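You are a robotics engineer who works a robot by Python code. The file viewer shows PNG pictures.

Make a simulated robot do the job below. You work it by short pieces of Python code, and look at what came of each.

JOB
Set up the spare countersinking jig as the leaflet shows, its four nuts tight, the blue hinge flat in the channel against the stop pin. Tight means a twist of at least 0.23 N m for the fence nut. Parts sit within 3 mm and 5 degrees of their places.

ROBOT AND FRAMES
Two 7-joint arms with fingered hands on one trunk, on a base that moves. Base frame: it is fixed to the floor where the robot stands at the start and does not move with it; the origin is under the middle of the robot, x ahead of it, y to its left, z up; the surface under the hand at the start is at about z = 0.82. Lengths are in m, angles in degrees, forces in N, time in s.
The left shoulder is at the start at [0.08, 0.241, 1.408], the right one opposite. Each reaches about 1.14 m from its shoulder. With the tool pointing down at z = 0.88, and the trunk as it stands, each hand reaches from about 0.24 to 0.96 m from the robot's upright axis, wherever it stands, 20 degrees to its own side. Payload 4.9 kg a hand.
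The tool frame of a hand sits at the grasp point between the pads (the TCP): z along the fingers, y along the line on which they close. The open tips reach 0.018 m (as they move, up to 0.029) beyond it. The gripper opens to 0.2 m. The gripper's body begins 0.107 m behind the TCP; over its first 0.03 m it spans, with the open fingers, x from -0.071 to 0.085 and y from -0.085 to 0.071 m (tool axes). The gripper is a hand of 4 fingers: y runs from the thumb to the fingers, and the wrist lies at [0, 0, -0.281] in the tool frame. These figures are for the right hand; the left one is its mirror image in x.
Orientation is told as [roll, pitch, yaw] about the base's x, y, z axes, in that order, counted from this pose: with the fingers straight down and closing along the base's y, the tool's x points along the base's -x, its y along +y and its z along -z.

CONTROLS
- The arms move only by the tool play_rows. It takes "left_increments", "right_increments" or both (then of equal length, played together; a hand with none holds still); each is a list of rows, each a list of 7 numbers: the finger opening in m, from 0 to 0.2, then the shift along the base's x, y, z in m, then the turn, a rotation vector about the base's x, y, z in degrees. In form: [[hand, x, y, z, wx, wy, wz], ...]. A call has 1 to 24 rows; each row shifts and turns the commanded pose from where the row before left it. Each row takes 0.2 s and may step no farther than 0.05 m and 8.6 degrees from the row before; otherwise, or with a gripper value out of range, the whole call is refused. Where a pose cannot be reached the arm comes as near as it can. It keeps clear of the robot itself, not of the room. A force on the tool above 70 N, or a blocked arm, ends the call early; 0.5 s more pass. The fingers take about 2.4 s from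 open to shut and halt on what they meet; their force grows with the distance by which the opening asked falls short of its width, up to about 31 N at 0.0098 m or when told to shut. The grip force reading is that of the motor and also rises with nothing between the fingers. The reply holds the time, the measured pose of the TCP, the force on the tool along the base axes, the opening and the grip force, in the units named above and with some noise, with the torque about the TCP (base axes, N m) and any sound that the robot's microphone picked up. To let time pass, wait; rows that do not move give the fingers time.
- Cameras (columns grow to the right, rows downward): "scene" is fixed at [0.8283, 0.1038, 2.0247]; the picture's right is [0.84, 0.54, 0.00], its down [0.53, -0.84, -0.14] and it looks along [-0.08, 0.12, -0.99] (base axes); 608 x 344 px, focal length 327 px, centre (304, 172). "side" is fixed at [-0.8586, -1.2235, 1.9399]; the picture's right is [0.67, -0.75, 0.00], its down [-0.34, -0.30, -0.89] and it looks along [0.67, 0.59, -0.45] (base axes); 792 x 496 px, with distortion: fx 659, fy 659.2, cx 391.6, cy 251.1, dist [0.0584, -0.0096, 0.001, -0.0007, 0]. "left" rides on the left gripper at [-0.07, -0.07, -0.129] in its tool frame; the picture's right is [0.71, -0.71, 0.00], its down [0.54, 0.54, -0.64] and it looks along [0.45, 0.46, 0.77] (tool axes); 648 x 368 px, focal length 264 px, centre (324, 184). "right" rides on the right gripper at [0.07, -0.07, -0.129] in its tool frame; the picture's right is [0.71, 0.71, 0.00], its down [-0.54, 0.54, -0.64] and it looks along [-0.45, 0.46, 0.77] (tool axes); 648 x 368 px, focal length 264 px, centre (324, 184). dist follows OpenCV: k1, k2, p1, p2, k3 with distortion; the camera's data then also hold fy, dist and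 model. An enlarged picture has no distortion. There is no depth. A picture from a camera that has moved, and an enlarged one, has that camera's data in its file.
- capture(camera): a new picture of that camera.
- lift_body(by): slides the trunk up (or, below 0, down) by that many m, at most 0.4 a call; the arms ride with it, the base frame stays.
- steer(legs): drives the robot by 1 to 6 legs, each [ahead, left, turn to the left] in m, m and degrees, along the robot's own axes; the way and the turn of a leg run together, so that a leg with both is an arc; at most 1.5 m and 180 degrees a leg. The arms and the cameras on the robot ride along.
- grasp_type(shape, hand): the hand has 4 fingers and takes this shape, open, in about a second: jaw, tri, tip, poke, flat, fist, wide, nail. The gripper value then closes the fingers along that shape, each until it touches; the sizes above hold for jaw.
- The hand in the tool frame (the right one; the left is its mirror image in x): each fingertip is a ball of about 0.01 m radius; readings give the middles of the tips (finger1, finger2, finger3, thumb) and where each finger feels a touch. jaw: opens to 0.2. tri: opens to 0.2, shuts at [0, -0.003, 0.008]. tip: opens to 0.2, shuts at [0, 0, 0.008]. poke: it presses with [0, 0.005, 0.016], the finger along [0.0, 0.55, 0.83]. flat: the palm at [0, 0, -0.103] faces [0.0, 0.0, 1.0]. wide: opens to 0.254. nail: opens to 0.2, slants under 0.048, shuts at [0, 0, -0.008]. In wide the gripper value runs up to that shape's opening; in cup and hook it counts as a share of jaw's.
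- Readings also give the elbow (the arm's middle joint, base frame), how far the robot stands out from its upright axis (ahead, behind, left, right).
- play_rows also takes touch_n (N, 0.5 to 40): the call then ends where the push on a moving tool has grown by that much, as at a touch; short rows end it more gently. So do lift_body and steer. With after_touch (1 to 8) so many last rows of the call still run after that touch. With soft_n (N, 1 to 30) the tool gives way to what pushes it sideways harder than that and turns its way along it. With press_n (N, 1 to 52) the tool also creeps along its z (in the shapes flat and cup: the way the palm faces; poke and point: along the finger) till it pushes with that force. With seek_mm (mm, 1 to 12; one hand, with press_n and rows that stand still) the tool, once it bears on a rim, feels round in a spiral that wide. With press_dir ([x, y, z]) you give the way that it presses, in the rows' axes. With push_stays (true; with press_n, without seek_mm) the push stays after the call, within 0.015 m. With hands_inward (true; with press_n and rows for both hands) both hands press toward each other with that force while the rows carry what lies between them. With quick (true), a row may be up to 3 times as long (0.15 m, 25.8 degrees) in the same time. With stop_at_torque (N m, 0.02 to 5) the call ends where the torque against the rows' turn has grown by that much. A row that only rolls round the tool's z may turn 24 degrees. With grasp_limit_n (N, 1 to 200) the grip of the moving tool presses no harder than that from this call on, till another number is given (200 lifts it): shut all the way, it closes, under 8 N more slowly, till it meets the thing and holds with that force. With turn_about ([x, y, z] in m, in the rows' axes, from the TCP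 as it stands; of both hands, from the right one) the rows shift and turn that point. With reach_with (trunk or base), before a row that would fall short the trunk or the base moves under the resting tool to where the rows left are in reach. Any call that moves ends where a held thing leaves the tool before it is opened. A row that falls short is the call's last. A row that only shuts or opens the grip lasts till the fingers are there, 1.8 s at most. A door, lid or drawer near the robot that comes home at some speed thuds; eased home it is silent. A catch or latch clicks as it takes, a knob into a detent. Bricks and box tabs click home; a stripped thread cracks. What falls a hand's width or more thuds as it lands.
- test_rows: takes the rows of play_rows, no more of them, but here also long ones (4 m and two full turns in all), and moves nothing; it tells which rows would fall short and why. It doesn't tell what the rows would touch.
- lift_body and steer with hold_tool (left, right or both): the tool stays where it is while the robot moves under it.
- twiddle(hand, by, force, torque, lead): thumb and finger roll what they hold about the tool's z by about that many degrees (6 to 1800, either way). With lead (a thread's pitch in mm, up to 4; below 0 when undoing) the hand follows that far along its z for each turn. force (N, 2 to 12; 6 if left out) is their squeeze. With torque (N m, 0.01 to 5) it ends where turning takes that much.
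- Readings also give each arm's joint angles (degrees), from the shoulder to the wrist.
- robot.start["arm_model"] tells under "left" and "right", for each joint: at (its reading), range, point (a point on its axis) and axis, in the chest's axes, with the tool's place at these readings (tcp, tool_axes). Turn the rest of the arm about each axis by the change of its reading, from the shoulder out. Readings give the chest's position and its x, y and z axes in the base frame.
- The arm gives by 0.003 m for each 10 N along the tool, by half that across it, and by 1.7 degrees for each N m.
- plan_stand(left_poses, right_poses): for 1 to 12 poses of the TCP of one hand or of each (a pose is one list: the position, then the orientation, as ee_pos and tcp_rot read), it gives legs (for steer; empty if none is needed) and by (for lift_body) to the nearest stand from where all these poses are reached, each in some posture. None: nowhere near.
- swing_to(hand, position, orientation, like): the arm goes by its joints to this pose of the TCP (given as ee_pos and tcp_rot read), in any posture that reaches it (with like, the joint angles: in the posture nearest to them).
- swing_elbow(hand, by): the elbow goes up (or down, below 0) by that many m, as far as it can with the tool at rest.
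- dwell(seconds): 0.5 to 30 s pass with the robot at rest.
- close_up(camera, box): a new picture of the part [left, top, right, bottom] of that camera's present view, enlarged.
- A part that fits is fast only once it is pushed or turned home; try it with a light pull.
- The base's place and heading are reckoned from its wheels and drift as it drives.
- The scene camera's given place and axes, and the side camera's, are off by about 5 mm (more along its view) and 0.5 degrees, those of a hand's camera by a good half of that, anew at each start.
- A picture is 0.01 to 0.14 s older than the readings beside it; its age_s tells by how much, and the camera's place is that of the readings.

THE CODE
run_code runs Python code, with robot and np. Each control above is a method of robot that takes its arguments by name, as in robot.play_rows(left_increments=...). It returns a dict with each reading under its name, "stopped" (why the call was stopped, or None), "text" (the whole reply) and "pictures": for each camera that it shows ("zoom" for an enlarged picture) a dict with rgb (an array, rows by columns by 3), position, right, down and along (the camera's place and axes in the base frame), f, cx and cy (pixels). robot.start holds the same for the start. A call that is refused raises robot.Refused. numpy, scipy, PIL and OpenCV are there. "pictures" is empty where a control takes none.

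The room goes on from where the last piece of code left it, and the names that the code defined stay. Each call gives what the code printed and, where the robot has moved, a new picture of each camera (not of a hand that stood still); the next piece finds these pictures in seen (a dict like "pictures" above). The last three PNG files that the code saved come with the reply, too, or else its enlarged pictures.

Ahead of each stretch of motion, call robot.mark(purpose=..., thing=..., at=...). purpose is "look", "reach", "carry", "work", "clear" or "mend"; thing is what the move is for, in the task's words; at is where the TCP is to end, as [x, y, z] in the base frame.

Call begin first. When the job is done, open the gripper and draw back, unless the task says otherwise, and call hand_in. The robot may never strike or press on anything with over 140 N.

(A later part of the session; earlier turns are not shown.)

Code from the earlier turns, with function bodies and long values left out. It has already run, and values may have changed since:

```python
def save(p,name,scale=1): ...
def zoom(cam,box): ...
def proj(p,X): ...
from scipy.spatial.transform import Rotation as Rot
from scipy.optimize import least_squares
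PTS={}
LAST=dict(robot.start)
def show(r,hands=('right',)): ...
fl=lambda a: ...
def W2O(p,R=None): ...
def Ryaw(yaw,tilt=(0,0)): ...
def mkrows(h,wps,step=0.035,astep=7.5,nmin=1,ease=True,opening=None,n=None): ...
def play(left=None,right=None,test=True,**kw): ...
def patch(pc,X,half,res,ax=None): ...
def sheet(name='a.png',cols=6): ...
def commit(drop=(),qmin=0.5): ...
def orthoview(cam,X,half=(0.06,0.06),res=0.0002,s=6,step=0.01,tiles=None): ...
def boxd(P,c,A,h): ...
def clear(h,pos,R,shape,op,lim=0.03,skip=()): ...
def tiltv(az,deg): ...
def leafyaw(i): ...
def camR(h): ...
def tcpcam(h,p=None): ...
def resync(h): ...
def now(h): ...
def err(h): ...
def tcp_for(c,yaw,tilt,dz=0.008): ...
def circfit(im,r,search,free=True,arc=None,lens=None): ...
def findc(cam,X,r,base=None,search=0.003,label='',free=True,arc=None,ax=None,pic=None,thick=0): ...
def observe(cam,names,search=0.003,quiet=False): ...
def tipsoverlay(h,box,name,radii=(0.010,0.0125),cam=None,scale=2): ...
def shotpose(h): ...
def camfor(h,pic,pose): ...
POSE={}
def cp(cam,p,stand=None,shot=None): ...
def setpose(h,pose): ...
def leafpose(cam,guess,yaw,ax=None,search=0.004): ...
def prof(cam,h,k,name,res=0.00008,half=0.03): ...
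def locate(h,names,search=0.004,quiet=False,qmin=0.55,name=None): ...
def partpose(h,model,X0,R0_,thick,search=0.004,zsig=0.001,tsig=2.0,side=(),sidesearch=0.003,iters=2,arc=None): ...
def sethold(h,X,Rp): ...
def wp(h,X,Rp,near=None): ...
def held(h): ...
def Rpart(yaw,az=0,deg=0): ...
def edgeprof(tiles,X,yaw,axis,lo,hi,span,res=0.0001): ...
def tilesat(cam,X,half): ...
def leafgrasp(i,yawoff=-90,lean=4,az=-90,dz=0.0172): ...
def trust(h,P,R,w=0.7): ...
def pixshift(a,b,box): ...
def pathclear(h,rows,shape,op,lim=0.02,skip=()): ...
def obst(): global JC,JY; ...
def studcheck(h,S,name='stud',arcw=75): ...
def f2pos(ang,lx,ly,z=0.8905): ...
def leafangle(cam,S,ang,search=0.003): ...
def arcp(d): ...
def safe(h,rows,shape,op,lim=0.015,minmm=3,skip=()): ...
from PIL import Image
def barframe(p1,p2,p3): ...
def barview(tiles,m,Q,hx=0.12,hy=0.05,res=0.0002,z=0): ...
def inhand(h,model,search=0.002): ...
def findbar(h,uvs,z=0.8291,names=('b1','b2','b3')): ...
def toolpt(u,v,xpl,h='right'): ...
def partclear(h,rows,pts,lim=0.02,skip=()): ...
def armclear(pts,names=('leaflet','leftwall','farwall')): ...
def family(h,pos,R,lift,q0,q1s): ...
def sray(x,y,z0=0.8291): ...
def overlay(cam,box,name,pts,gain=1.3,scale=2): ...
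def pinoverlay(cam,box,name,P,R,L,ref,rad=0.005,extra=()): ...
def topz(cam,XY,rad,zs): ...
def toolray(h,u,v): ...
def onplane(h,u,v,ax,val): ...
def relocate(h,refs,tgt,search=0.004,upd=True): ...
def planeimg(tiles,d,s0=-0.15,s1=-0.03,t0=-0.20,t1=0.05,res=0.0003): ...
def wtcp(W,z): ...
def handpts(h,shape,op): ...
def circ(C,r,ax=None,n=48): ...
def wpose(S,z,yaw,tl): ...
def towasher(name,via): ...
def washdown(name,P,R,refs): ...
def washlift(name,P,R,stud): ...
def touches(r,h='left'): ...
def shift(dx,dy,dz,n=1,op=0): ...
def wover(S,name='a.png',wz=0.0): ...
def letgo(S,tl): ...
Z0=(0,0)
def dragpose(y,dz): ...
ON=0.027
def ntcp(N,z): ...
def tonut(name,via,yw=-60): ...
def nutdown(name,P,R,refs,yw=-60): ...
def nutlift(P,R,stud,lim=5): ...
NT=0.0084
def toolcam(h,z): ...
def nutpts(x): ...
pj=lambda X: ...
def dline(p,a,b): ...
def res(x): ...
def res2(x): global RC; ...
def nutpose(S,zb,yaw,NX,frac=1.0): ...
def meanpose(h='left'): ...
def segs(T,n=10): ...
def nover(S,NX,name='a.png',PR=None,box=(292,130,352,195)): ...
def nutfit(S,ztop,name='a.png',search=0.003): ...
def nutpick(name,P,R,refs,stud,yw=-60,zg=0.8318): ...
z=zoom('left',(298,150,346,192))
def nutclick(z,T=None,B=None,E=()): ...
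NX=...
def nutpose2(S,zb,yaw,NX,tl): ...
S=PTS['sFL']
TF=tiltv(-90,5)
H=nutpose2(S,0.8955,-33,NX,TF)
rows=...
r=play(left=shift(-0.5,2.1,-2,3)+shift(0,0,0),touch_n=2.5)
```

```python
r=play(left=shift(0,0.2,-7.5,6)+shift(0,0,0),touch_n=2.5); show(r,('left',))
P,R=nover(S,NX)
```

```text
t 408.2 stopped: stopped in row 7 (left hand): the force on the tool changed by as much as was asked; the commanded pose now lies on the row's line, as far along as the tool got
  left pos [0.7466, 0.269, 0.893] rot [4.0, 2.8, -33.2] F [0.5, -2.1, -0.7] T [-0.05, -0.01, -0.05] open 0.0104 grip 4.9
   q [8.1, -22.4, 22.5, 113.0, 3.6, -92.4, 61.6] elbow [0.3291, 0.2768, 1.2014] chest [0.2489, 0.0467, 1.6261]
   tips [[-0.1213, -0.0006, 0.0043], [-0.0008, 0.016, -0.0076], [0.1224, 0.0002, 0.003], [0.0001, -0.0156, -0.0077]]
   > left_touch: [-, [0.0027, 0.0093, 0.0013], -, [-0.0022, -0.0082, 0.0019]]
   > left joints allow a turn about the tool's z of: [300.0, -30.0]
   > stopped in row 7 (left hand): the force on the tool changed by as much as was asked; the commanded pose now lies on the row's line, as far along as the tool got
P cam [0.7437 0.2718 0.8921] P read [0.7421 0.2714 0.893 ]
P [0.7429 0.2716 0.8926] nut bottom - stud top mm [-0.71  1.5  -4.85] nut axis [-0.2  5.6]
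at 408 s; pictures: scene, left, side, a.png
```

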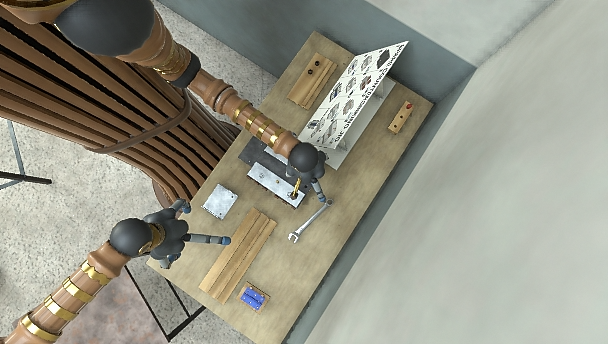

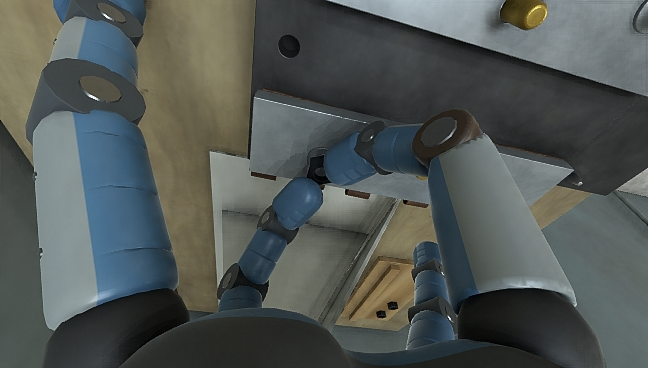

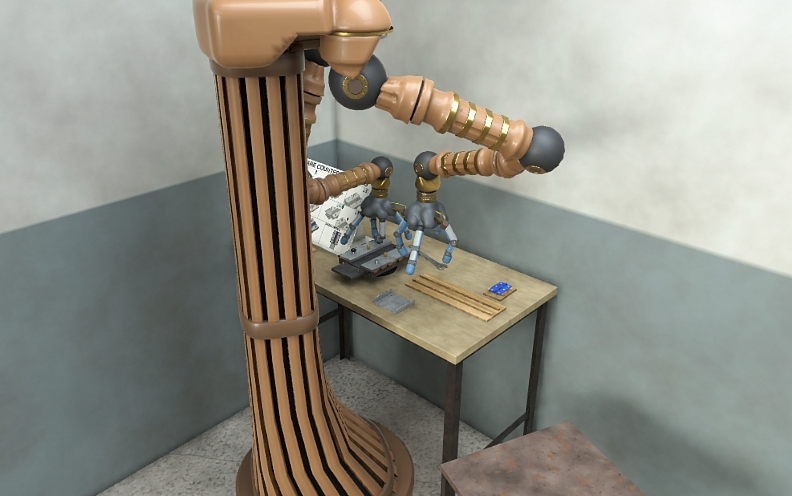

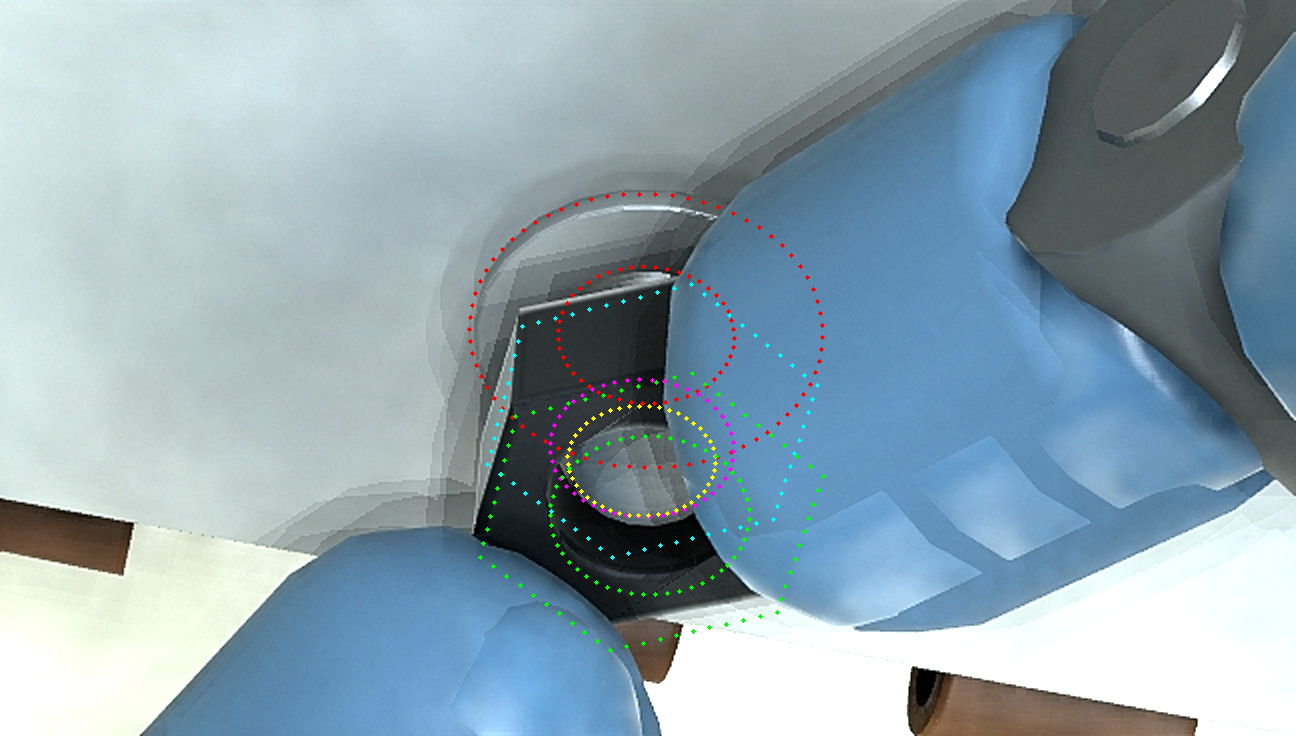

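```python
def letnut(S,tl,yw=-33):
    robot.mark(purpose='clear',thing='nut',at=list(W2O([S[0],S[1],0.915])))
    up=-Ryaw(yw,tl)[:,2]; up=W2O(up)-W2O([0,0,0])
    r=play(left=[[0.024,0,0,0,0,0,0]]+[[0.024,*(up*k),0,0,0] for k in(0.003,0.009,0.010)]); show(r,('left',))
    save(zoom('left',(270,110,380,200)),'b.png',1.0); return r
r=letnut(S,TF)
r=tonut('n3',[((0.730,0.244,0.926),-33,tiltv(-90,6),0.024),((0.650,0.250,0.930),-36,tiltv(-90,4),0.024),((0.595,0.33,0.928),-48,Z0,ON),((0.565,0.45,0.920),-59,Z0,ON)])
P,R=relocate('left',['n3','n4'],['n3'],search=0.005,upd=False); sheet('a.png',8)
```

```text
t 410.4 stopped: None
  left pos [0.7467, 0.2665, 0.9142] rot [4.1, 2.7, -33.1] F [-0.2, -0.4, -0.4] T [0.0, 0.0, 0.01] open 0.0242 grip 0.0
   q [8.3, -22.5, 22.5, 116.1, 3.5, -95.4, 61.7] elbow [0.333, 0.2768, 1.2014] chest [0.2487, 0.0469, 1.6261]
   tips [[-0.1457, 0.0002, -0.0131], [0.0005, 0.0225, -0.0078], [0.146, -0.0004, -0.0139], [-0.0001, -0.0217, -0.0084]]
   > left joints allow a turn about the tool's z of: [300.0, -30.0]
16
clearance {}
t 414.1 stopped: None
  left pos [0.5528, 0.6023, 0.8485] rot [-0.1, -0.2, -60.4] F [0.2, -0.4, -0.2] T [0.0, 0.02, 0.03] open 0.0257 grip 0.0
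   q [-6.0, -48.9, 55.3, 94.1, 42.2, -67.5, 7.0] elbow [0.2196, 0.4341, 1.3181] chest [0.2474, 0.0483, 1.6267]
   tips [[-0.1457, 0.0002, -0.0131], [-0.0004, 0.0229, -0.0076], [0.146, -0.0004, -0.0139], [-0.0002, -0.0229, -0.0088]]
   > left joints allow a turn about the tool's z of: [200.0, -210.0]
locate [('n3', 0.81), ('n4', 0.74)] P [0.5478 0.6024 0.8474] -cmd [ 0.06 -1.75  0.43] shot [ 1.98 -0.91 -0.42] sd [0.25 0.49 0.59] res [ 0.3 -0.1 -0.6  0. ]
left n3 d mm [0.05 0.01] r 5.3 q 0.79
at 414 s; pictures: scene, left, side, b.png, a.png
```

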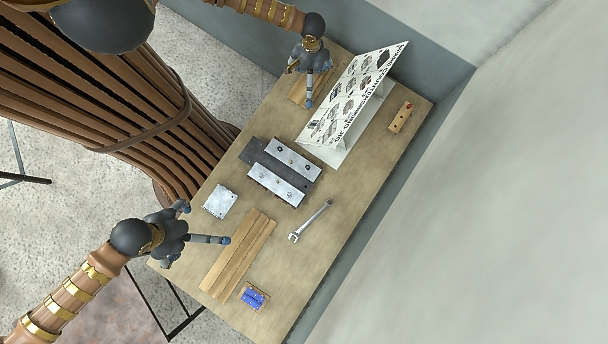

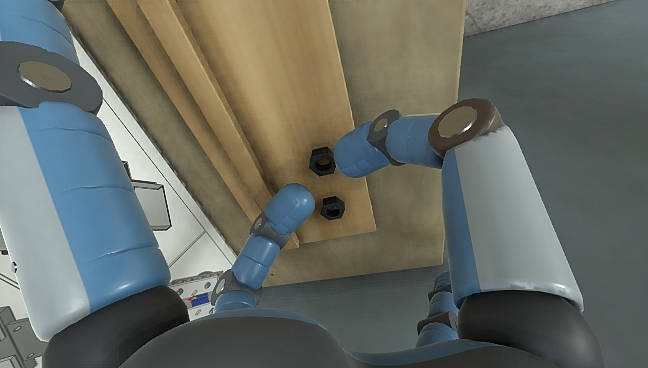

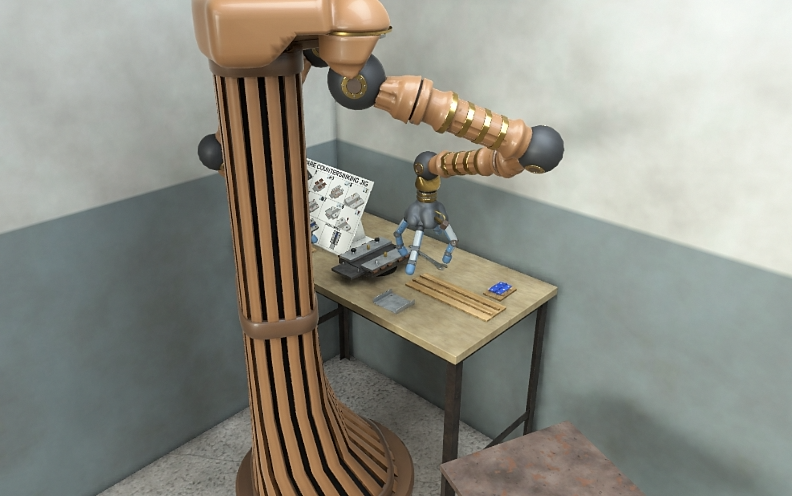

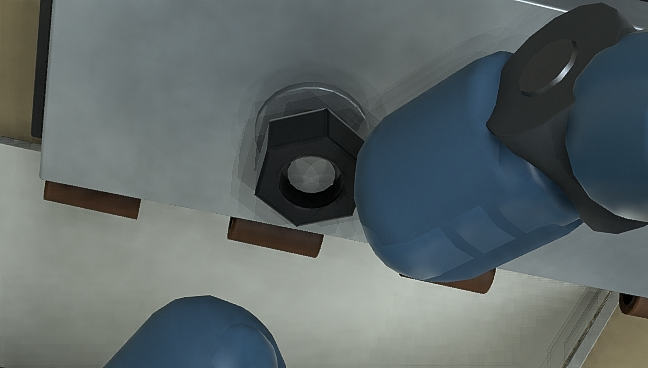

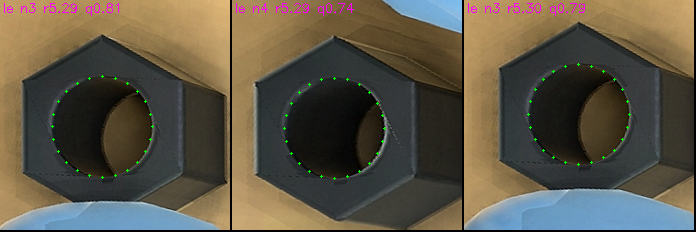

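```python
r=nutpick('n3',P,R,['n3','n4'],'sFR'); print(touches(r))
z=zoom('left',(298,150,346,192)); 
im=np.clip(255*(z['rgb']/255.0)**0.55,0,255).astype(np.uint8); Image.fromarray(im).resize((im.shape[1]*2,im.shape[0]*2),Image.LANCZOS).save('a.png')
```

```text
t 415.5 stopped: None
  left pos [0.5538, 0.6058, 0.8336] rot [0.0, -0.1, -60.8] F [0.8, 1.0, 0.6] T [0.0, -0.01, -0.02] open 0.0257 grip 0.1
   q [-6.9, -48.0, 55.3, 91.4, 42.1, -66.0, 5.8] elbow [0.2284, 0.4367, 1.3145] chest [0.2476, 0.0488, 1.6267]
   tips [[-0.1457, 0.0002, -0.0131], [-0.0004, 0.0229, -0.0076], [0.146, -0.0004, -0.0139], [-0.0002, -0.0229, -0.0088]]
   > left joints allow a turn about the tool's z of: [200.0, -210.0]
locate [('n3', 0.93), ('n4', 0.86)] P [0.5481 0.6049 0.8328] -cmd [0.34 0.79 1.02] shot [ 2.05 -0.93 -0.33] sd [0.24 0.5  0.56] res [ 0.1 -0.2 -0.4  0.1]
nut top in tool [-0.52 -0.69 -2.27]
t 417.9 stopped: None
  left pos [0.5542, 0.6036, 0.8632] rot [0.0, -0.1, -60.8] F [0.2, -1.1, -0.9] T [0.01, 0.01, 0.02] open 0.0084 grip 5.2
   q [-5.7, -49.7, 55.6, 96.2, 42.6, -68.9, 7.1] elbow [0.2188, 0.4403, 1.3179] chest [0.2475, 0.0487, 1.6267]
   tips [[-0.1208, -0.0004, 0.0029], [-0.0004, 0.0154, -0.0069], [0.1211, -0.0003, 0.0045], [-0.0005, -0.0142, -0.0075]]
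   > left_touch: [-, [-0.0011, 0.009, 0.0008], -, [-0.0009, -0.0091, 0.001]]
   > left joints allow a turn about the tool's z of: [190.0, -210.0]
[None, [-0.0011, 0.009, 0.0008], None, [-0.0009, -0.0091, 0.001]]
at 418 s; pictures: scene, left, side, a.png
```

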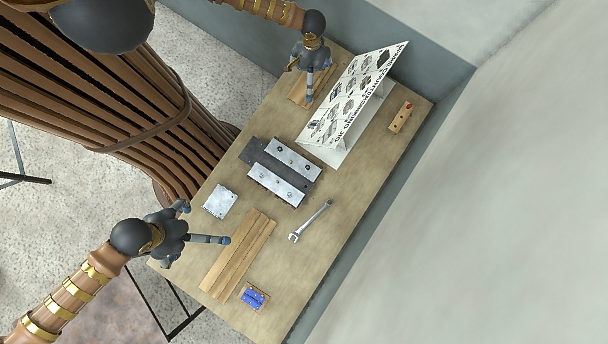

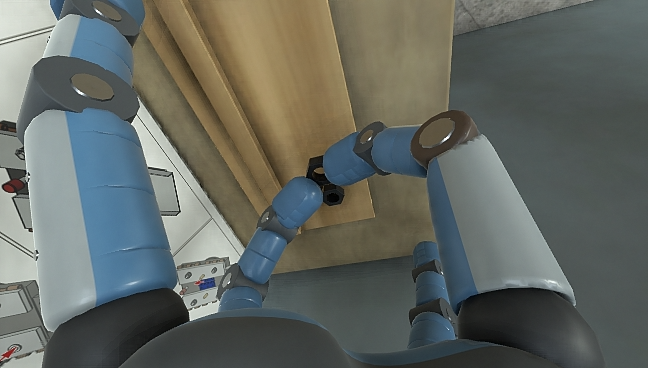

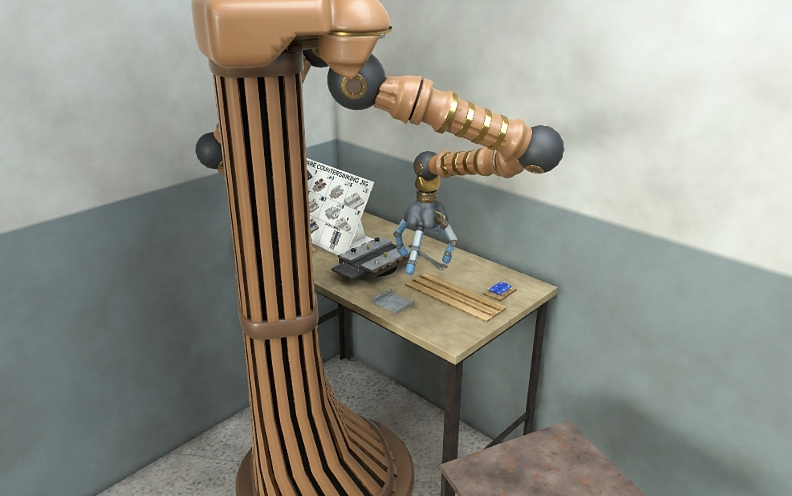

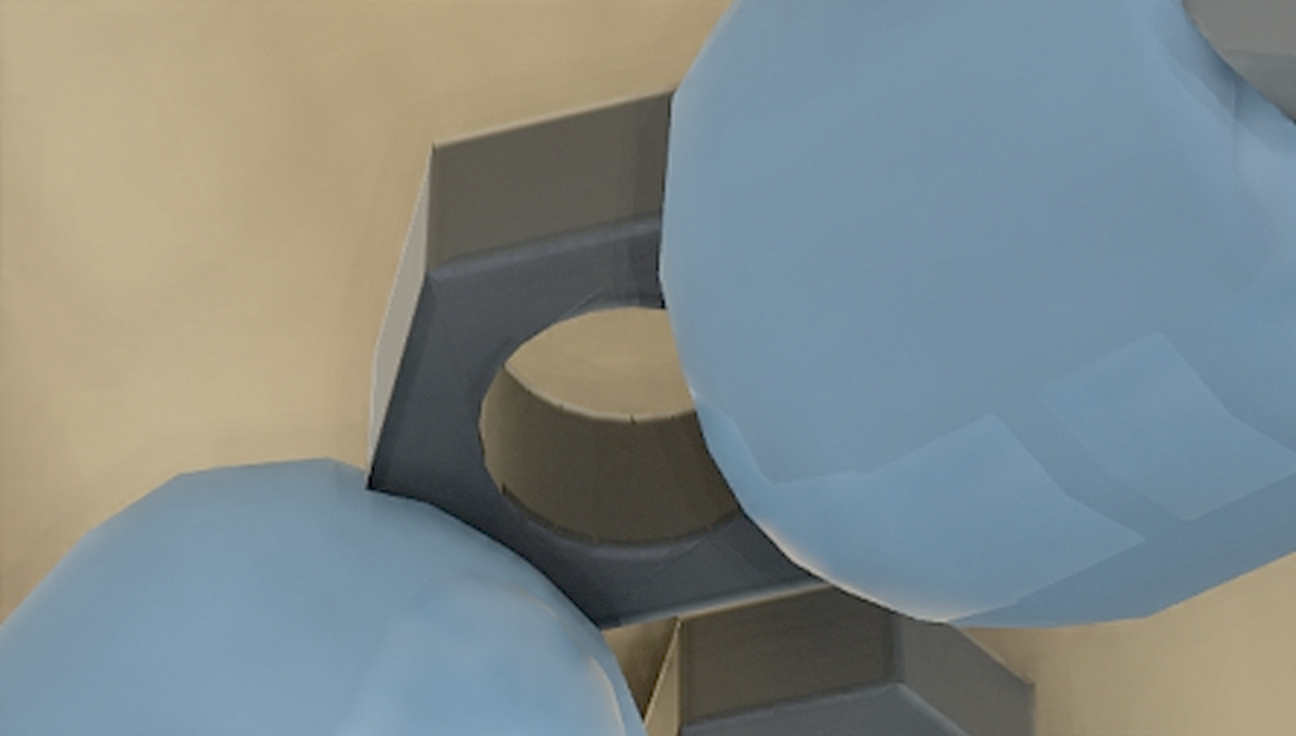

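```python
NX=np.array([-1.25,-0.1,-0.7,-0.5,0.5,-1.5]); S=PTS['sFR']; H=nutpose2(S,0.895,-33,NX,Z0)
rows=mkrows('left',[((0.552,0.57,0.908),-60,Z0,0),((0.580,0.40,0.938),-50,Z0,0),((0.635,0.25,0.942),-37,Z0,0),((H[0]-0.012,H[1]+0.008,0.932),-33,Z0,0),(H,-33,Z0,0)],step=0.038,astep=7)
print(len(rows)); safe('left',rows,'nh',0.011,0.015,minmm=4)
r=play(left=rows+[[0,0,0,0,0,0,0]]*2); show(r,('left',))
P,R=nover(S,NX)
```

```text
nut tilt [-0.2  0.7]
16
clearance {('sFR', 'tip'): (9.6, 15), ('leaves', 'idle'): (10.2, 15)}
t 421.7 stopped: None
  left pos [0.7395, 0.1537, 0.9035] rot [-0.2, 0.2, -33.7] F [-0.2, 0.3, -0.1] T [-0.01, 0.0, 0.0] open 0.0084 grip 5.0
   q [5.4, -21.2, 12.8, 114.9, 4.6, -94.4, 73.1] elbow [0.3409, 0.276, 1.1937] chest [0.2483, 0.0468, 1.627]
   tips [[-0.1208, -0.0004, 0.0029], [-0.0002, 0.0153, -0.0067], [0.1211, -0.0003, 0.0045], [-0.0005, -0.0142, -0.0075]]
   > left_mean force: [0.75, -0.02, -0.69]
   > left_touch: [-, [-0.0014, 0.0089, 0.0011], -, [-0.0011, -0.0075, 0.0015]]
   > right_mean force: [0.28, -0.43, 0.0]
   > left joints allow a turn about the tool's z of: [320.0, -40.0]
P cam [0.737  0.1555 0.9012] P read [0.7361 0.156  0.9035]
P [0.7365 0.1558 0.9023] nut bottom - stud top mm [-2.6   0.45  4.36] nut axis [-0.5  0.8]
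at 422 s; pictures: scene, left, side, a.png
```

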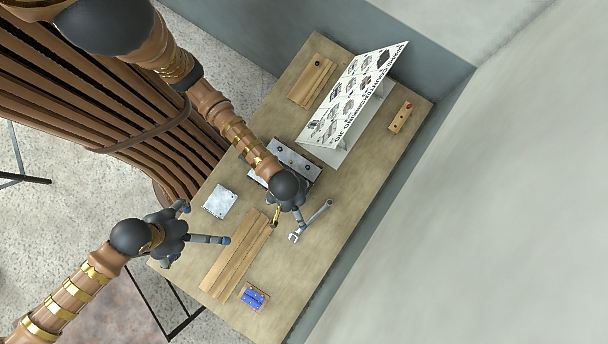

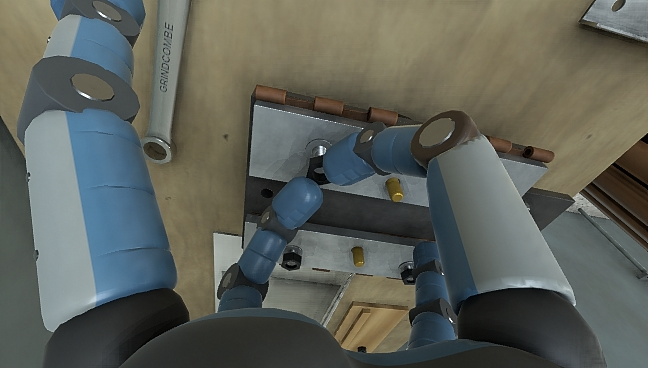

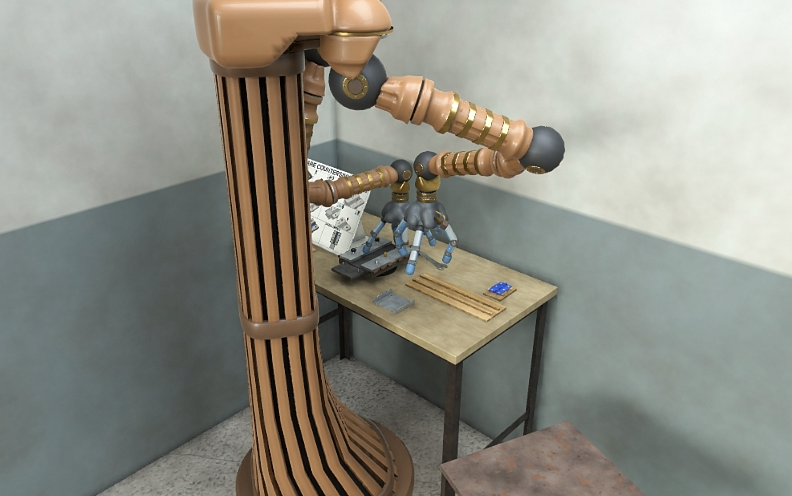

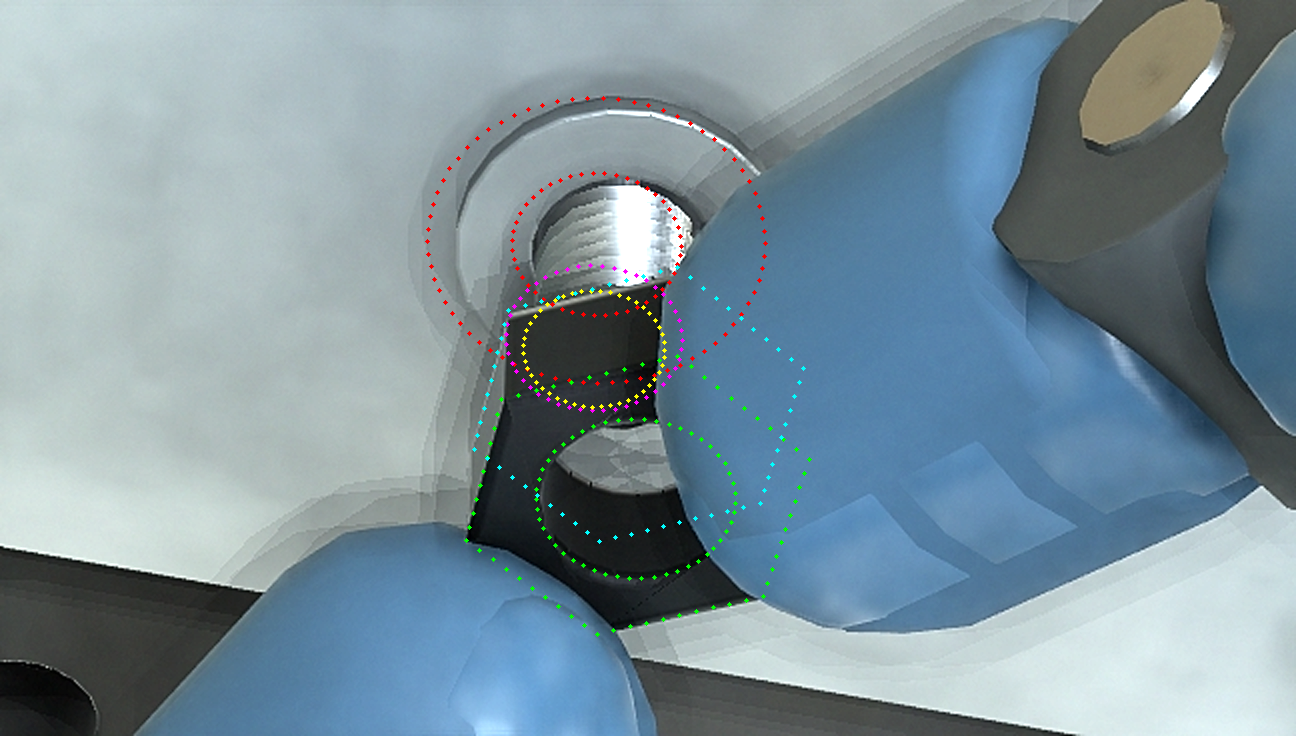

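```python
r=play(left=shift(0.7,0.3,-2.4,2)+shift(0,0,-7,6)+shift(0,0,0),touch_n=2.5); show(r,('left',))
P,R=nover(S,NX)
```

```text
t 424.0 stopped: stopped in row 9 (left hand): the force on the tool changed by as much as was asked; the commanded pose now lies on the row's line, as far along as the tool got
  left pos [0.7397, 0.1528, 0.8931] rot [-0.2, 0.2, -33.7] F [0.9, 0.0, -0.9] T [0.02, -0.01, 0.01] open 0.0085 grip 5.3
   q [5.5, -21.1, 12.7, 113.5, 4.6, -93.1, 73.0] elbow [0.3426, 0.2708, 1.197] chest [0.2485, 0.0466, 1.627]
   tips [[-0.1208, -0.0004, 0.0029], [-0.0003, 0.016, -0.0068], [0.1211, -0.0003, 0.0045], [-0.0005, -0.0142, -0.0075]]
   > left_touch: [-, [-0.0002, 0.0095, 0.0021], -, [-0.0019, -0.0083, 0.002]]
   > left joints allow a turn about the tool's z of: [320.0, -40.0]
   > stopped in row 9 (left hand): the force on the tool changed by as much as was asked; the commanded pose now lies on the row's line, as far along as the tool got
P cam [0.7373 0.1556 0.8931] P read [0.7363 0.1551 0.8931]
P [0.7368 0.1554 0.8931] nut bottom - stud top mm [-2.31  0.05 -4.88] nut axis [-0.5  0.7]
at 424 s; pictures: scene, left, side, a.png
```

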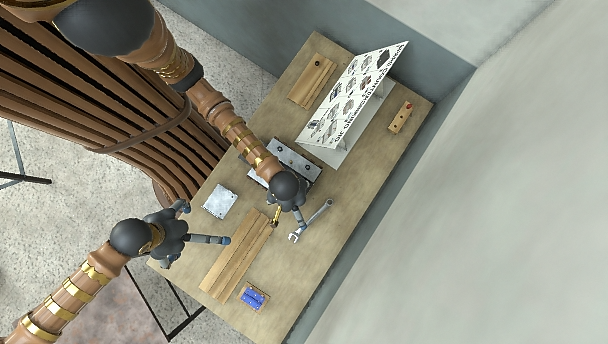

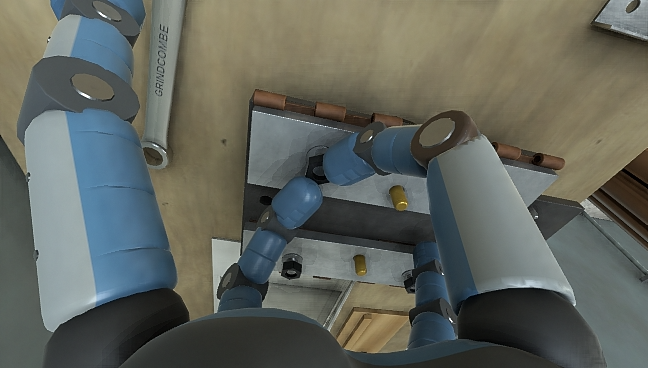

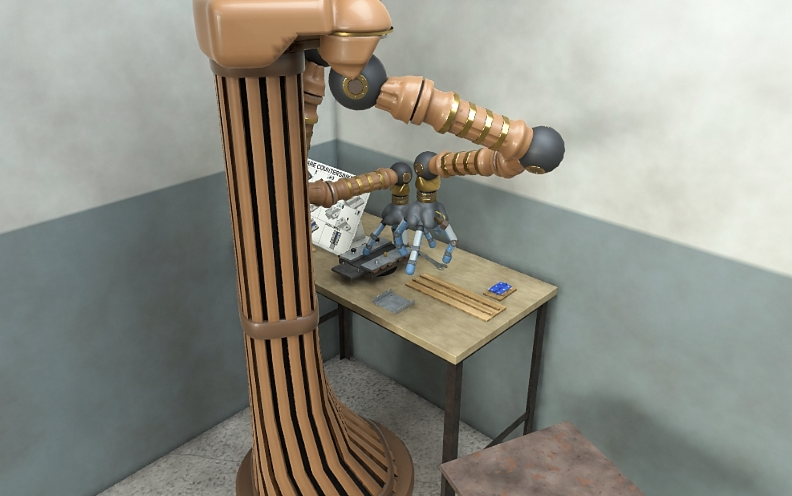

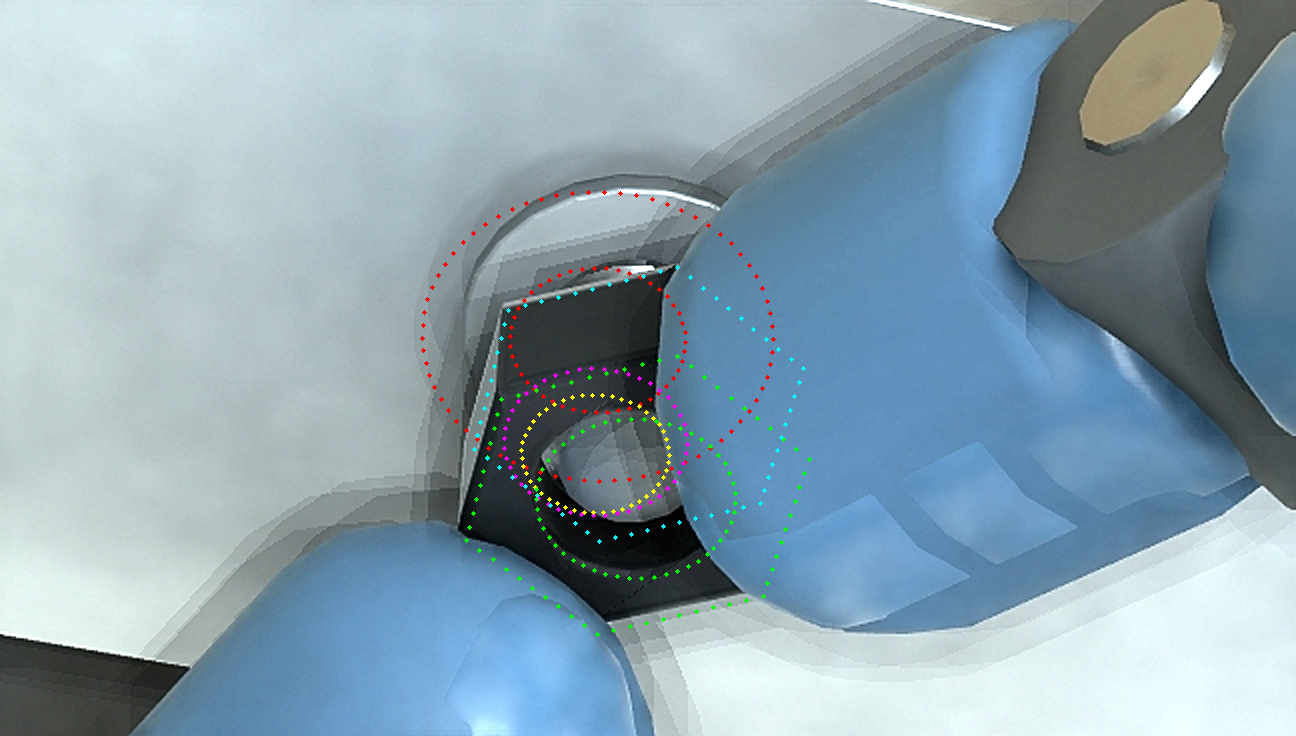

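```python
r=letnut(S,Z0)
print(clear('left',ntcp(PTS['n4'],0.832),Ryaw(-54.5),'nail',ON,0.02))
N=PTS['n4']; robot.mark(purpose='reach',thing='nut',at=list(W2O(ntcp(N,0.832))))
rows=mkrows('left',[((0.715,0.178,0.932),-34,Z0,0.024),((0.615,0.29,0.932),-43,Z0,0.024),((0.565,0.45,0.922),-52,Z0,ON),((N[0]-0.002,N[1]-0.04,0.895),-54,Z0,ON),((N[0]-0.002,N[1]-0.006,0.868),-54,Z0,ON),((N[0]-0.001,N[1]-0.002,0.847),-54,Z0,ON)],step=0.038,astep=7.5)
print(len(rows)); safe('left',rows,'nail',ON,0.014,minmm=4)
r=play(left=rows+[[ON,0,0,0,0,0,0]]); show(r,('left',))
P,R=relocate('left',['n4'],[],search=0.005,upd=False); sheet('a.png',8)
```

```text
t 426.1 stopped: None
  left pos [0.7395, 0.1525, 0.9151] rot [-0.2, 0.1, -33.7] F [-0.7, 0.0, 0.2] T [0.03, 0.0, 0.0] open 0.0235 grip 0.0
   q [5.6, -21.2, 12.8, 116.6, 4.6, -96.0, 73.0] elbow [0.3427, 0.2685, 1.1969] chest [0.2482, 0.0467, 1.627]
   tips [[-0.1464, 0.0003, -0.0133], [0.0004, 0.0215, -0.0067], [0.1455, 0.0004, -0.0125], [-0.0003, -0.0208, -0.0082]]
   > left joints allow a turn about the tool's z of: [310.0, -40.0]
[('wboard', 'tip', 0.9), ('wrail', 'tip', 2.7), ('wrail', 'finger', 5.2), ('leaflet', 'idle', 5.4), ('table', 'tip', 8.0), ('lbase', 'idle', 10.6), ('wboard', 'idle', 10.9), ('leftwall', 'idle', 11.5), ('table', 'idle', 12.5), ('wboard', 'finger', 13.4)]
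17
clearance {('leaflet', 'idle'): (12.8, 16)}
t 430.0 stopped: None
  left pos [0.5596, 0.6456, 0.849] rot [0.1, -0.2, -54.3] F [-0.3, 0.2, -0.3] T [0.0, 0.02, -0.01] open 0.0272 grip 0.0
   q [-11.2, -49.6, 59.9, 88.4, 46.3, -66.1, 9.9] elbow [0.2392, 0.4621, 1.3238] chest [0.2482, 0.0481, 1.6274]
   tips [[-0.1464, 0.0003, -0.0133], [0.0001, 0.0227, -0.0081], [0.1455, 0.0004, -0.0125], [-0.0007, -0.0234, -0.0079]]
   > left joints allow a turn about the tool's z of: [200.0, -290.0]
locate [('n4', 0.9)] P [0.5542 0.6451 0.8483] -cmd [ 2.99 -1.    1.32] shot [ 1.49 -1.01 -0.52] sd [0.25 0.61 0.82] res [-0.2 -0.2]
at 430 s; pictures: scene, left, side, b.png, a.png
```

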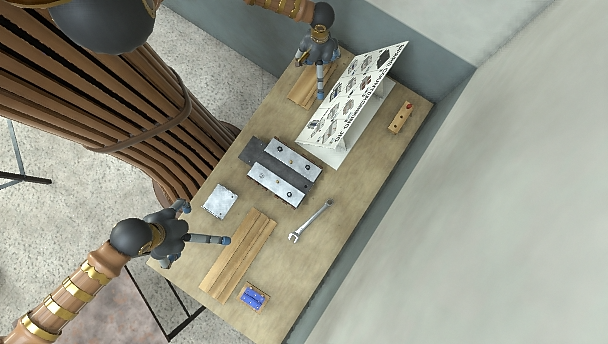

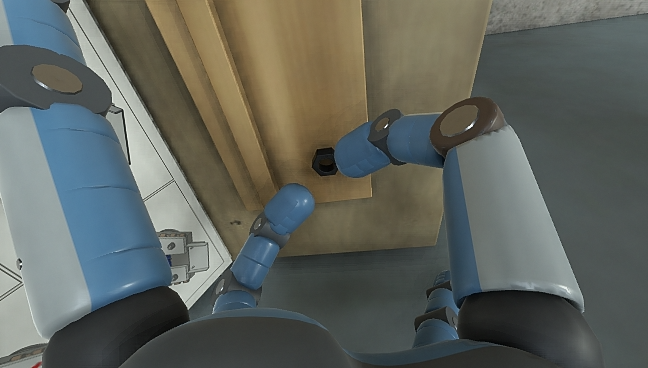

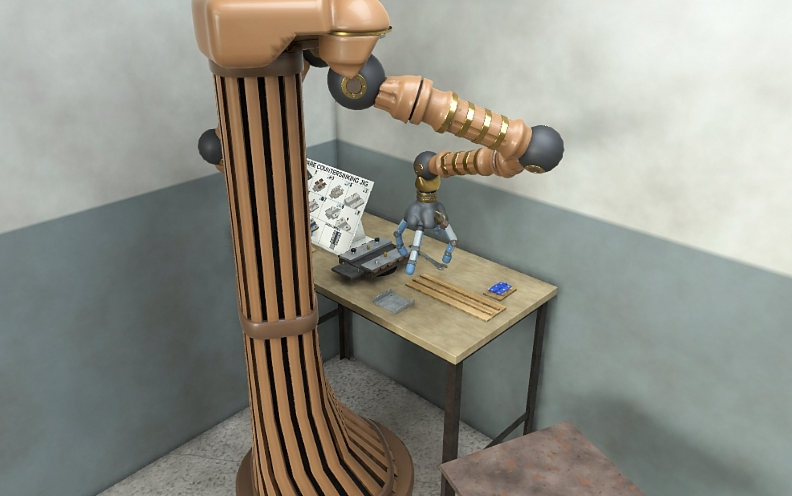

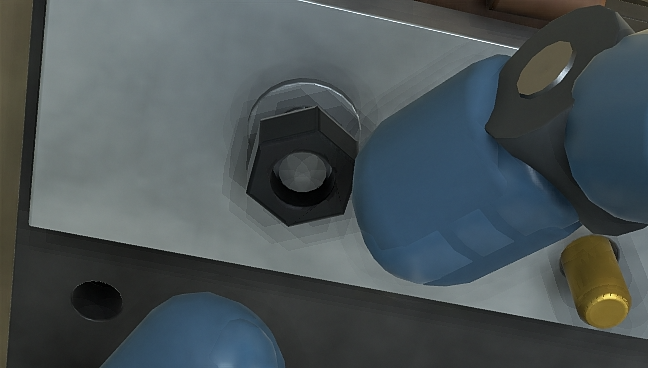

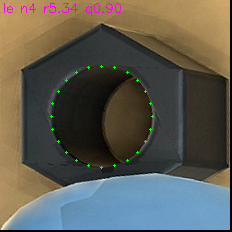

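```python
r=nutpick('n4',P,R,['n4'],'sNR',yw=-57,zg=0.8315); print(touches(r))
z=zoom('left',(298,150,346,192)); 
im=np.clip(255*(z['rgb']/255.0)**0.55,0,255).astype(np.uint8); Image.fromarray(im).resize((im.shape[1]*2,im.shape[0]*2),Image.LANCZOS).save('a.png')
```

```text
t 431.6 stopped: None
  left pos [0.5574, 0.649, 0.8307] rot [-0.2, 0.2, -57.6] F [0.6, -0.6, 2.6] T [0.06, -0.12, -0.02] open 0.0272 grip 0.0
   q [-12.6, -49.3, 59.3, 85.4, 46.3, -64.0, 6.4] elbow [0.2463, 0.4641, 1.3212] chest [0.2481, 0.0481, 1.6274]
   tips [[-0.1464, 0.0003, -0.0133], [0.0001, 0.0227, -0.0081], [0.1455, 0.0004, -0.0125], [-0.0007, -0.0234, -0.0079]]
   > left_touch: [-, [0.0, 0.0493, -0.0048], -, -]
   > left joints allow a turn about the tool's z of: [190.0, -210.0]
locate [('n4', 0.94)] P [0.5511 0.6487 0.8303] -cmd [-1.15  0.54 -1.24] shot [ 1.04 -0.5  -0.21] sd [0.26 0.59 0.73] res [-0.2 -0.1]
nut top in tool [-1.07  0.65 -4.82]
t 433.8 stopped: None
  left pos [0.5595, 0.6482, 0.861] rot [-0.3, 0.2, -57.6] F [0.4, -0.4, -0.5] T [-0.01, 0.02, 0.03] open 0.0106 grip 4.5
   q [-11.5, -51.1, 59.8, 90.0, 46.7, -67.0, 7.9] elbow [0.2349, 0.4671, 1.3328] chest [0.2481, 0.0483, 1.6274]
   tips [[-0.122, 0.0, 0.004], [0.0004, 0.0149, -0.0081], [0.1312, 0.0004, -0.0009], [0.0001, -0.0157, -0.0082]]
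   > left_touch: [-, [-0.001, 0.0076, -0.0007], -, [-0.0016, -0.009, 0.0]]
   > left joints allow a turn about the tool's z of: [190.0, -290.0]
[None, [-0.001, 0.0076, -0.0007], None, [-0.0016, -0.009, 0.0]]
at 434 s; pictures: scene, left, side, a.png
```

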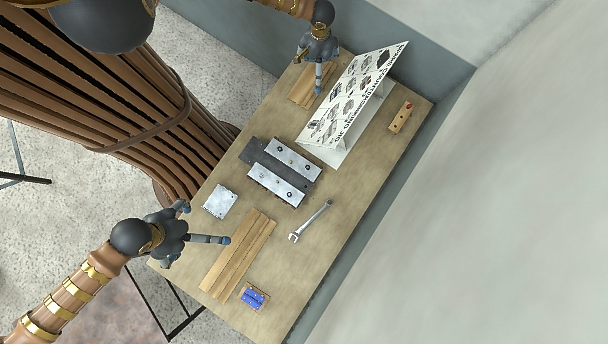

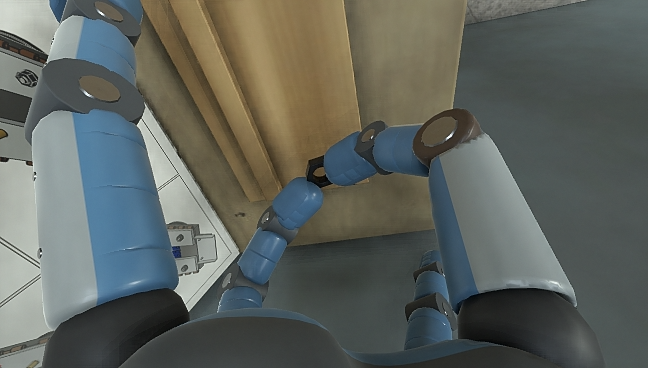

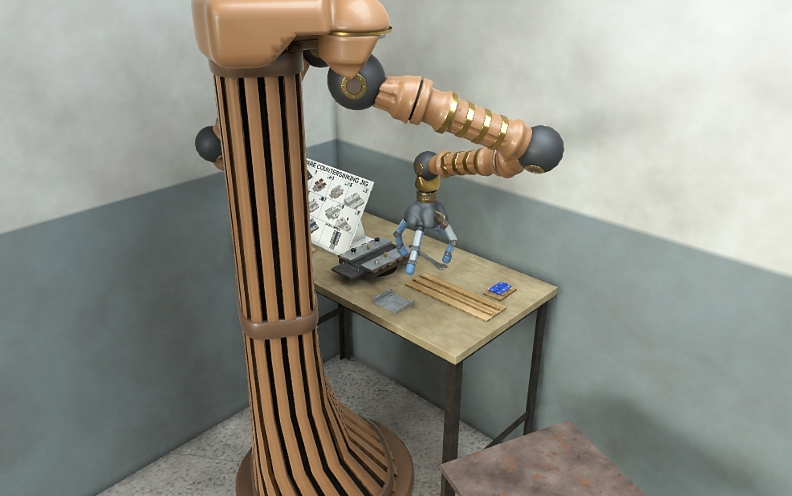

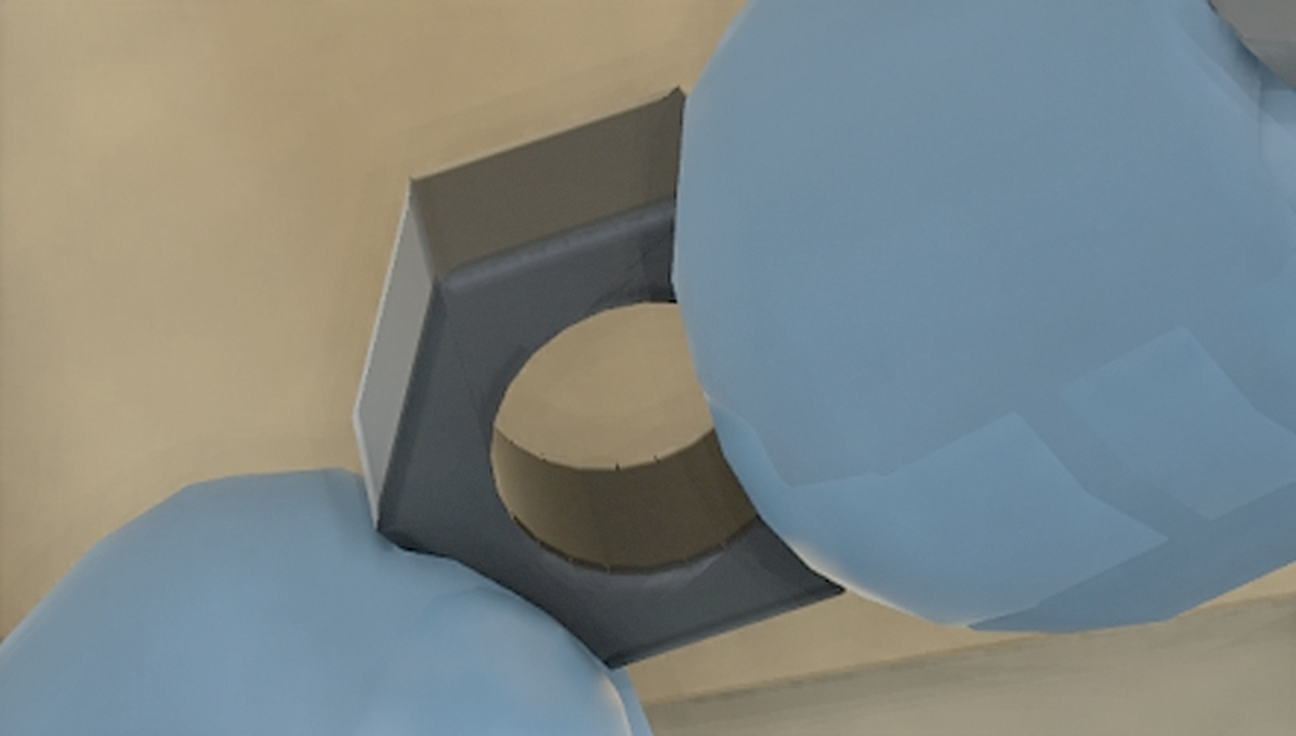

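```python
def nutclick(z,T=None,B=None,E=(),ymid=0.2):
    P,R=now('left'); POSE['left']=(LAST['t'],(P,R)); pc=cp('left',z)
    pj=lambda X: proj(pc,X@R.T+P)*2+0.5
    def rs(x):
        t,b,_,_=[pj(a) for a in nutpts(x)]; r=[]
        for k,p in (T or {}).items(): r+=list(t[k]-p)
        for k,p in (B or {}).items(): r+=list(b[k]-p)
        for f,k,l,p in E: a=t if f=='T' else b; r.append(dline(np.array(p,float),a[k],a[l]))
        Q=Rot.from_rotvec(np.radians(x[3:6])).as_matrix(); c=np.array(x[:3]); mid=c+Q@np.array([0,0,(0.0-c[2])])
        return np.r_[np.array(r)/3,(mid[1]-ymid)/0.4,(x[2]+2)/1.0]
    s=least_squares(rs,[0,0,-2,0,0,0.],x_scale=[1,1,1,5,5,5]); print(np.round(s.x,2),np.round(s.fun,1)); return s.x
NX=nutclick(z,{3:(436,281),2:(376,531),1:(612,668)},{3:(410,178),2:(353,418),4:(680,87)},[('T',3,4,(675,195)),('T',1,0,(843,592))],ymid=-0.5)
S=PTS['sNR']; H,TL=nutpose(S,0.895,-37,NX,0.85); print(H,TL)
rows=mkrows('left',[((0.553,0.61,0.908),-57,Z0,0),((0.570,0.42,0.938),-50,Z0,0),((0.600,0.26,0.942),-41,(TL[0]/2,TL[1]/2),0),((H[0]-0.002,H[1]+0.012,0.932),-37,TL,0),(H,-37,TL,0)],step=0.038,astep=7)
print(len(rows)); safe('left',rows,'nh',0.011,0.015,minmm=4)
print(clear('left',H-[0,0,0.0105],Ryaw(-37,TL),'nh',0.011,0.012))
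print(robot.test_rows(left_increments=rows)['text'][:300])
```

```text
[ -1.56  -1.46  -2.91 -13.08   0.56  -2.17] [ 0.5  0.1  3.5  0.5 -5.6  3.1  0.7 -0.8  3.8  0.2 -2.7 -2.  -0.   1.2 -0.8 -0.9]
[0.6192 0.1596 0.9002] (np.float64(-9.284215150654475), np.float64(6.136884477204502))
16
clearance {('sNR', 'tip'): (5.7, 15), ('barR', 'tip'): (14.9, 15)}
[('sNR', 'tip', -1.0), ('barR', 'tip', 4.4), ('ext', 'idle', 7.4), ('leaves', 'tip', 8.1)]
every row is in reach
left fingertips at the last pose, as now bent (base frame): [[0.717, 0.084, 0.898], [0.631, 0.172, 0.906], [0.518, 0.239, 0.9], [0.613, 0.149, 0.911]]
at 434 s; pictures: scene, side
```

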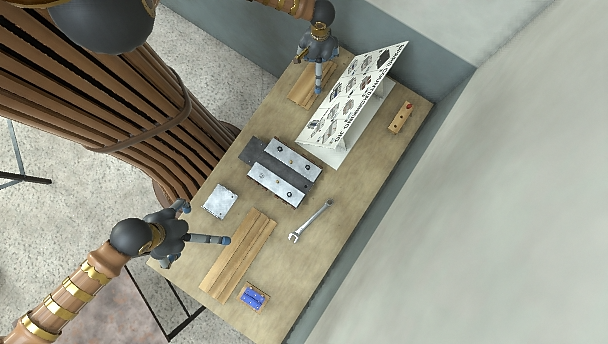

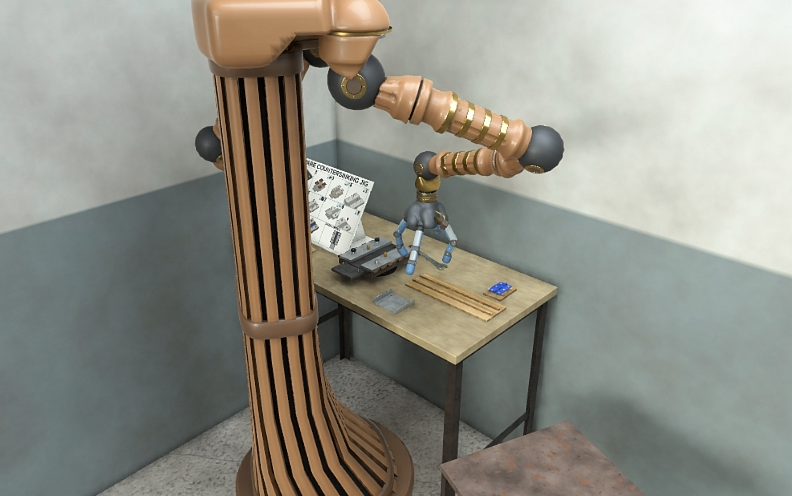

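```python
r=play(left=rows+[[0,0,0,0,0,0,0]]*2); show(r,('left',))
P,R=nover(S,NX)
```

```text
t 437.4 stopped: None
  left pos [0.6214, 0.1598, 0.9027] rot [-10.9, -0.5, -37.8] F [-0.4, 0.9, -0.5] T [0.01, -0.02, -0.02] open 0.0106 grip 4.8
   q [7.9, -34.4, 12.5, 121.5, 17.3, -91.4, 67.4] elbow [0.2535, 0.3089, 1.2362] chest [0.2477, 0.0477, 1.6273]
   tips [[-0.1209, 0.0004, 0.0042], [0.0004, 0.0149, -0.0081], [0.1312, 0.0004, -0.0009], [0.0003, -0.0141, -0.0078]]
   > left_mean force: [0.55, -0.46, -1.4]
   > left_touch: [-, [-0.001, 0.0083, -0.0002], -, [-0.0013, -0.0083, 0.0004]]
   > right_mean force: [0.06, 0.01, 0.04]
   > left joints allow a turn about the tool's z of: [310.0, 0.0]
P cam [0.6191 0.1593 0.9002] P read [0.618  0.1609 0.9027]
P [0.6185 0.1601 0.9015] nut bottom - stud top mm [-0.72  0.51  5.93] nut axis [1.1 2. ]
at 437 s; pictures: scene, left, side, a.png
```

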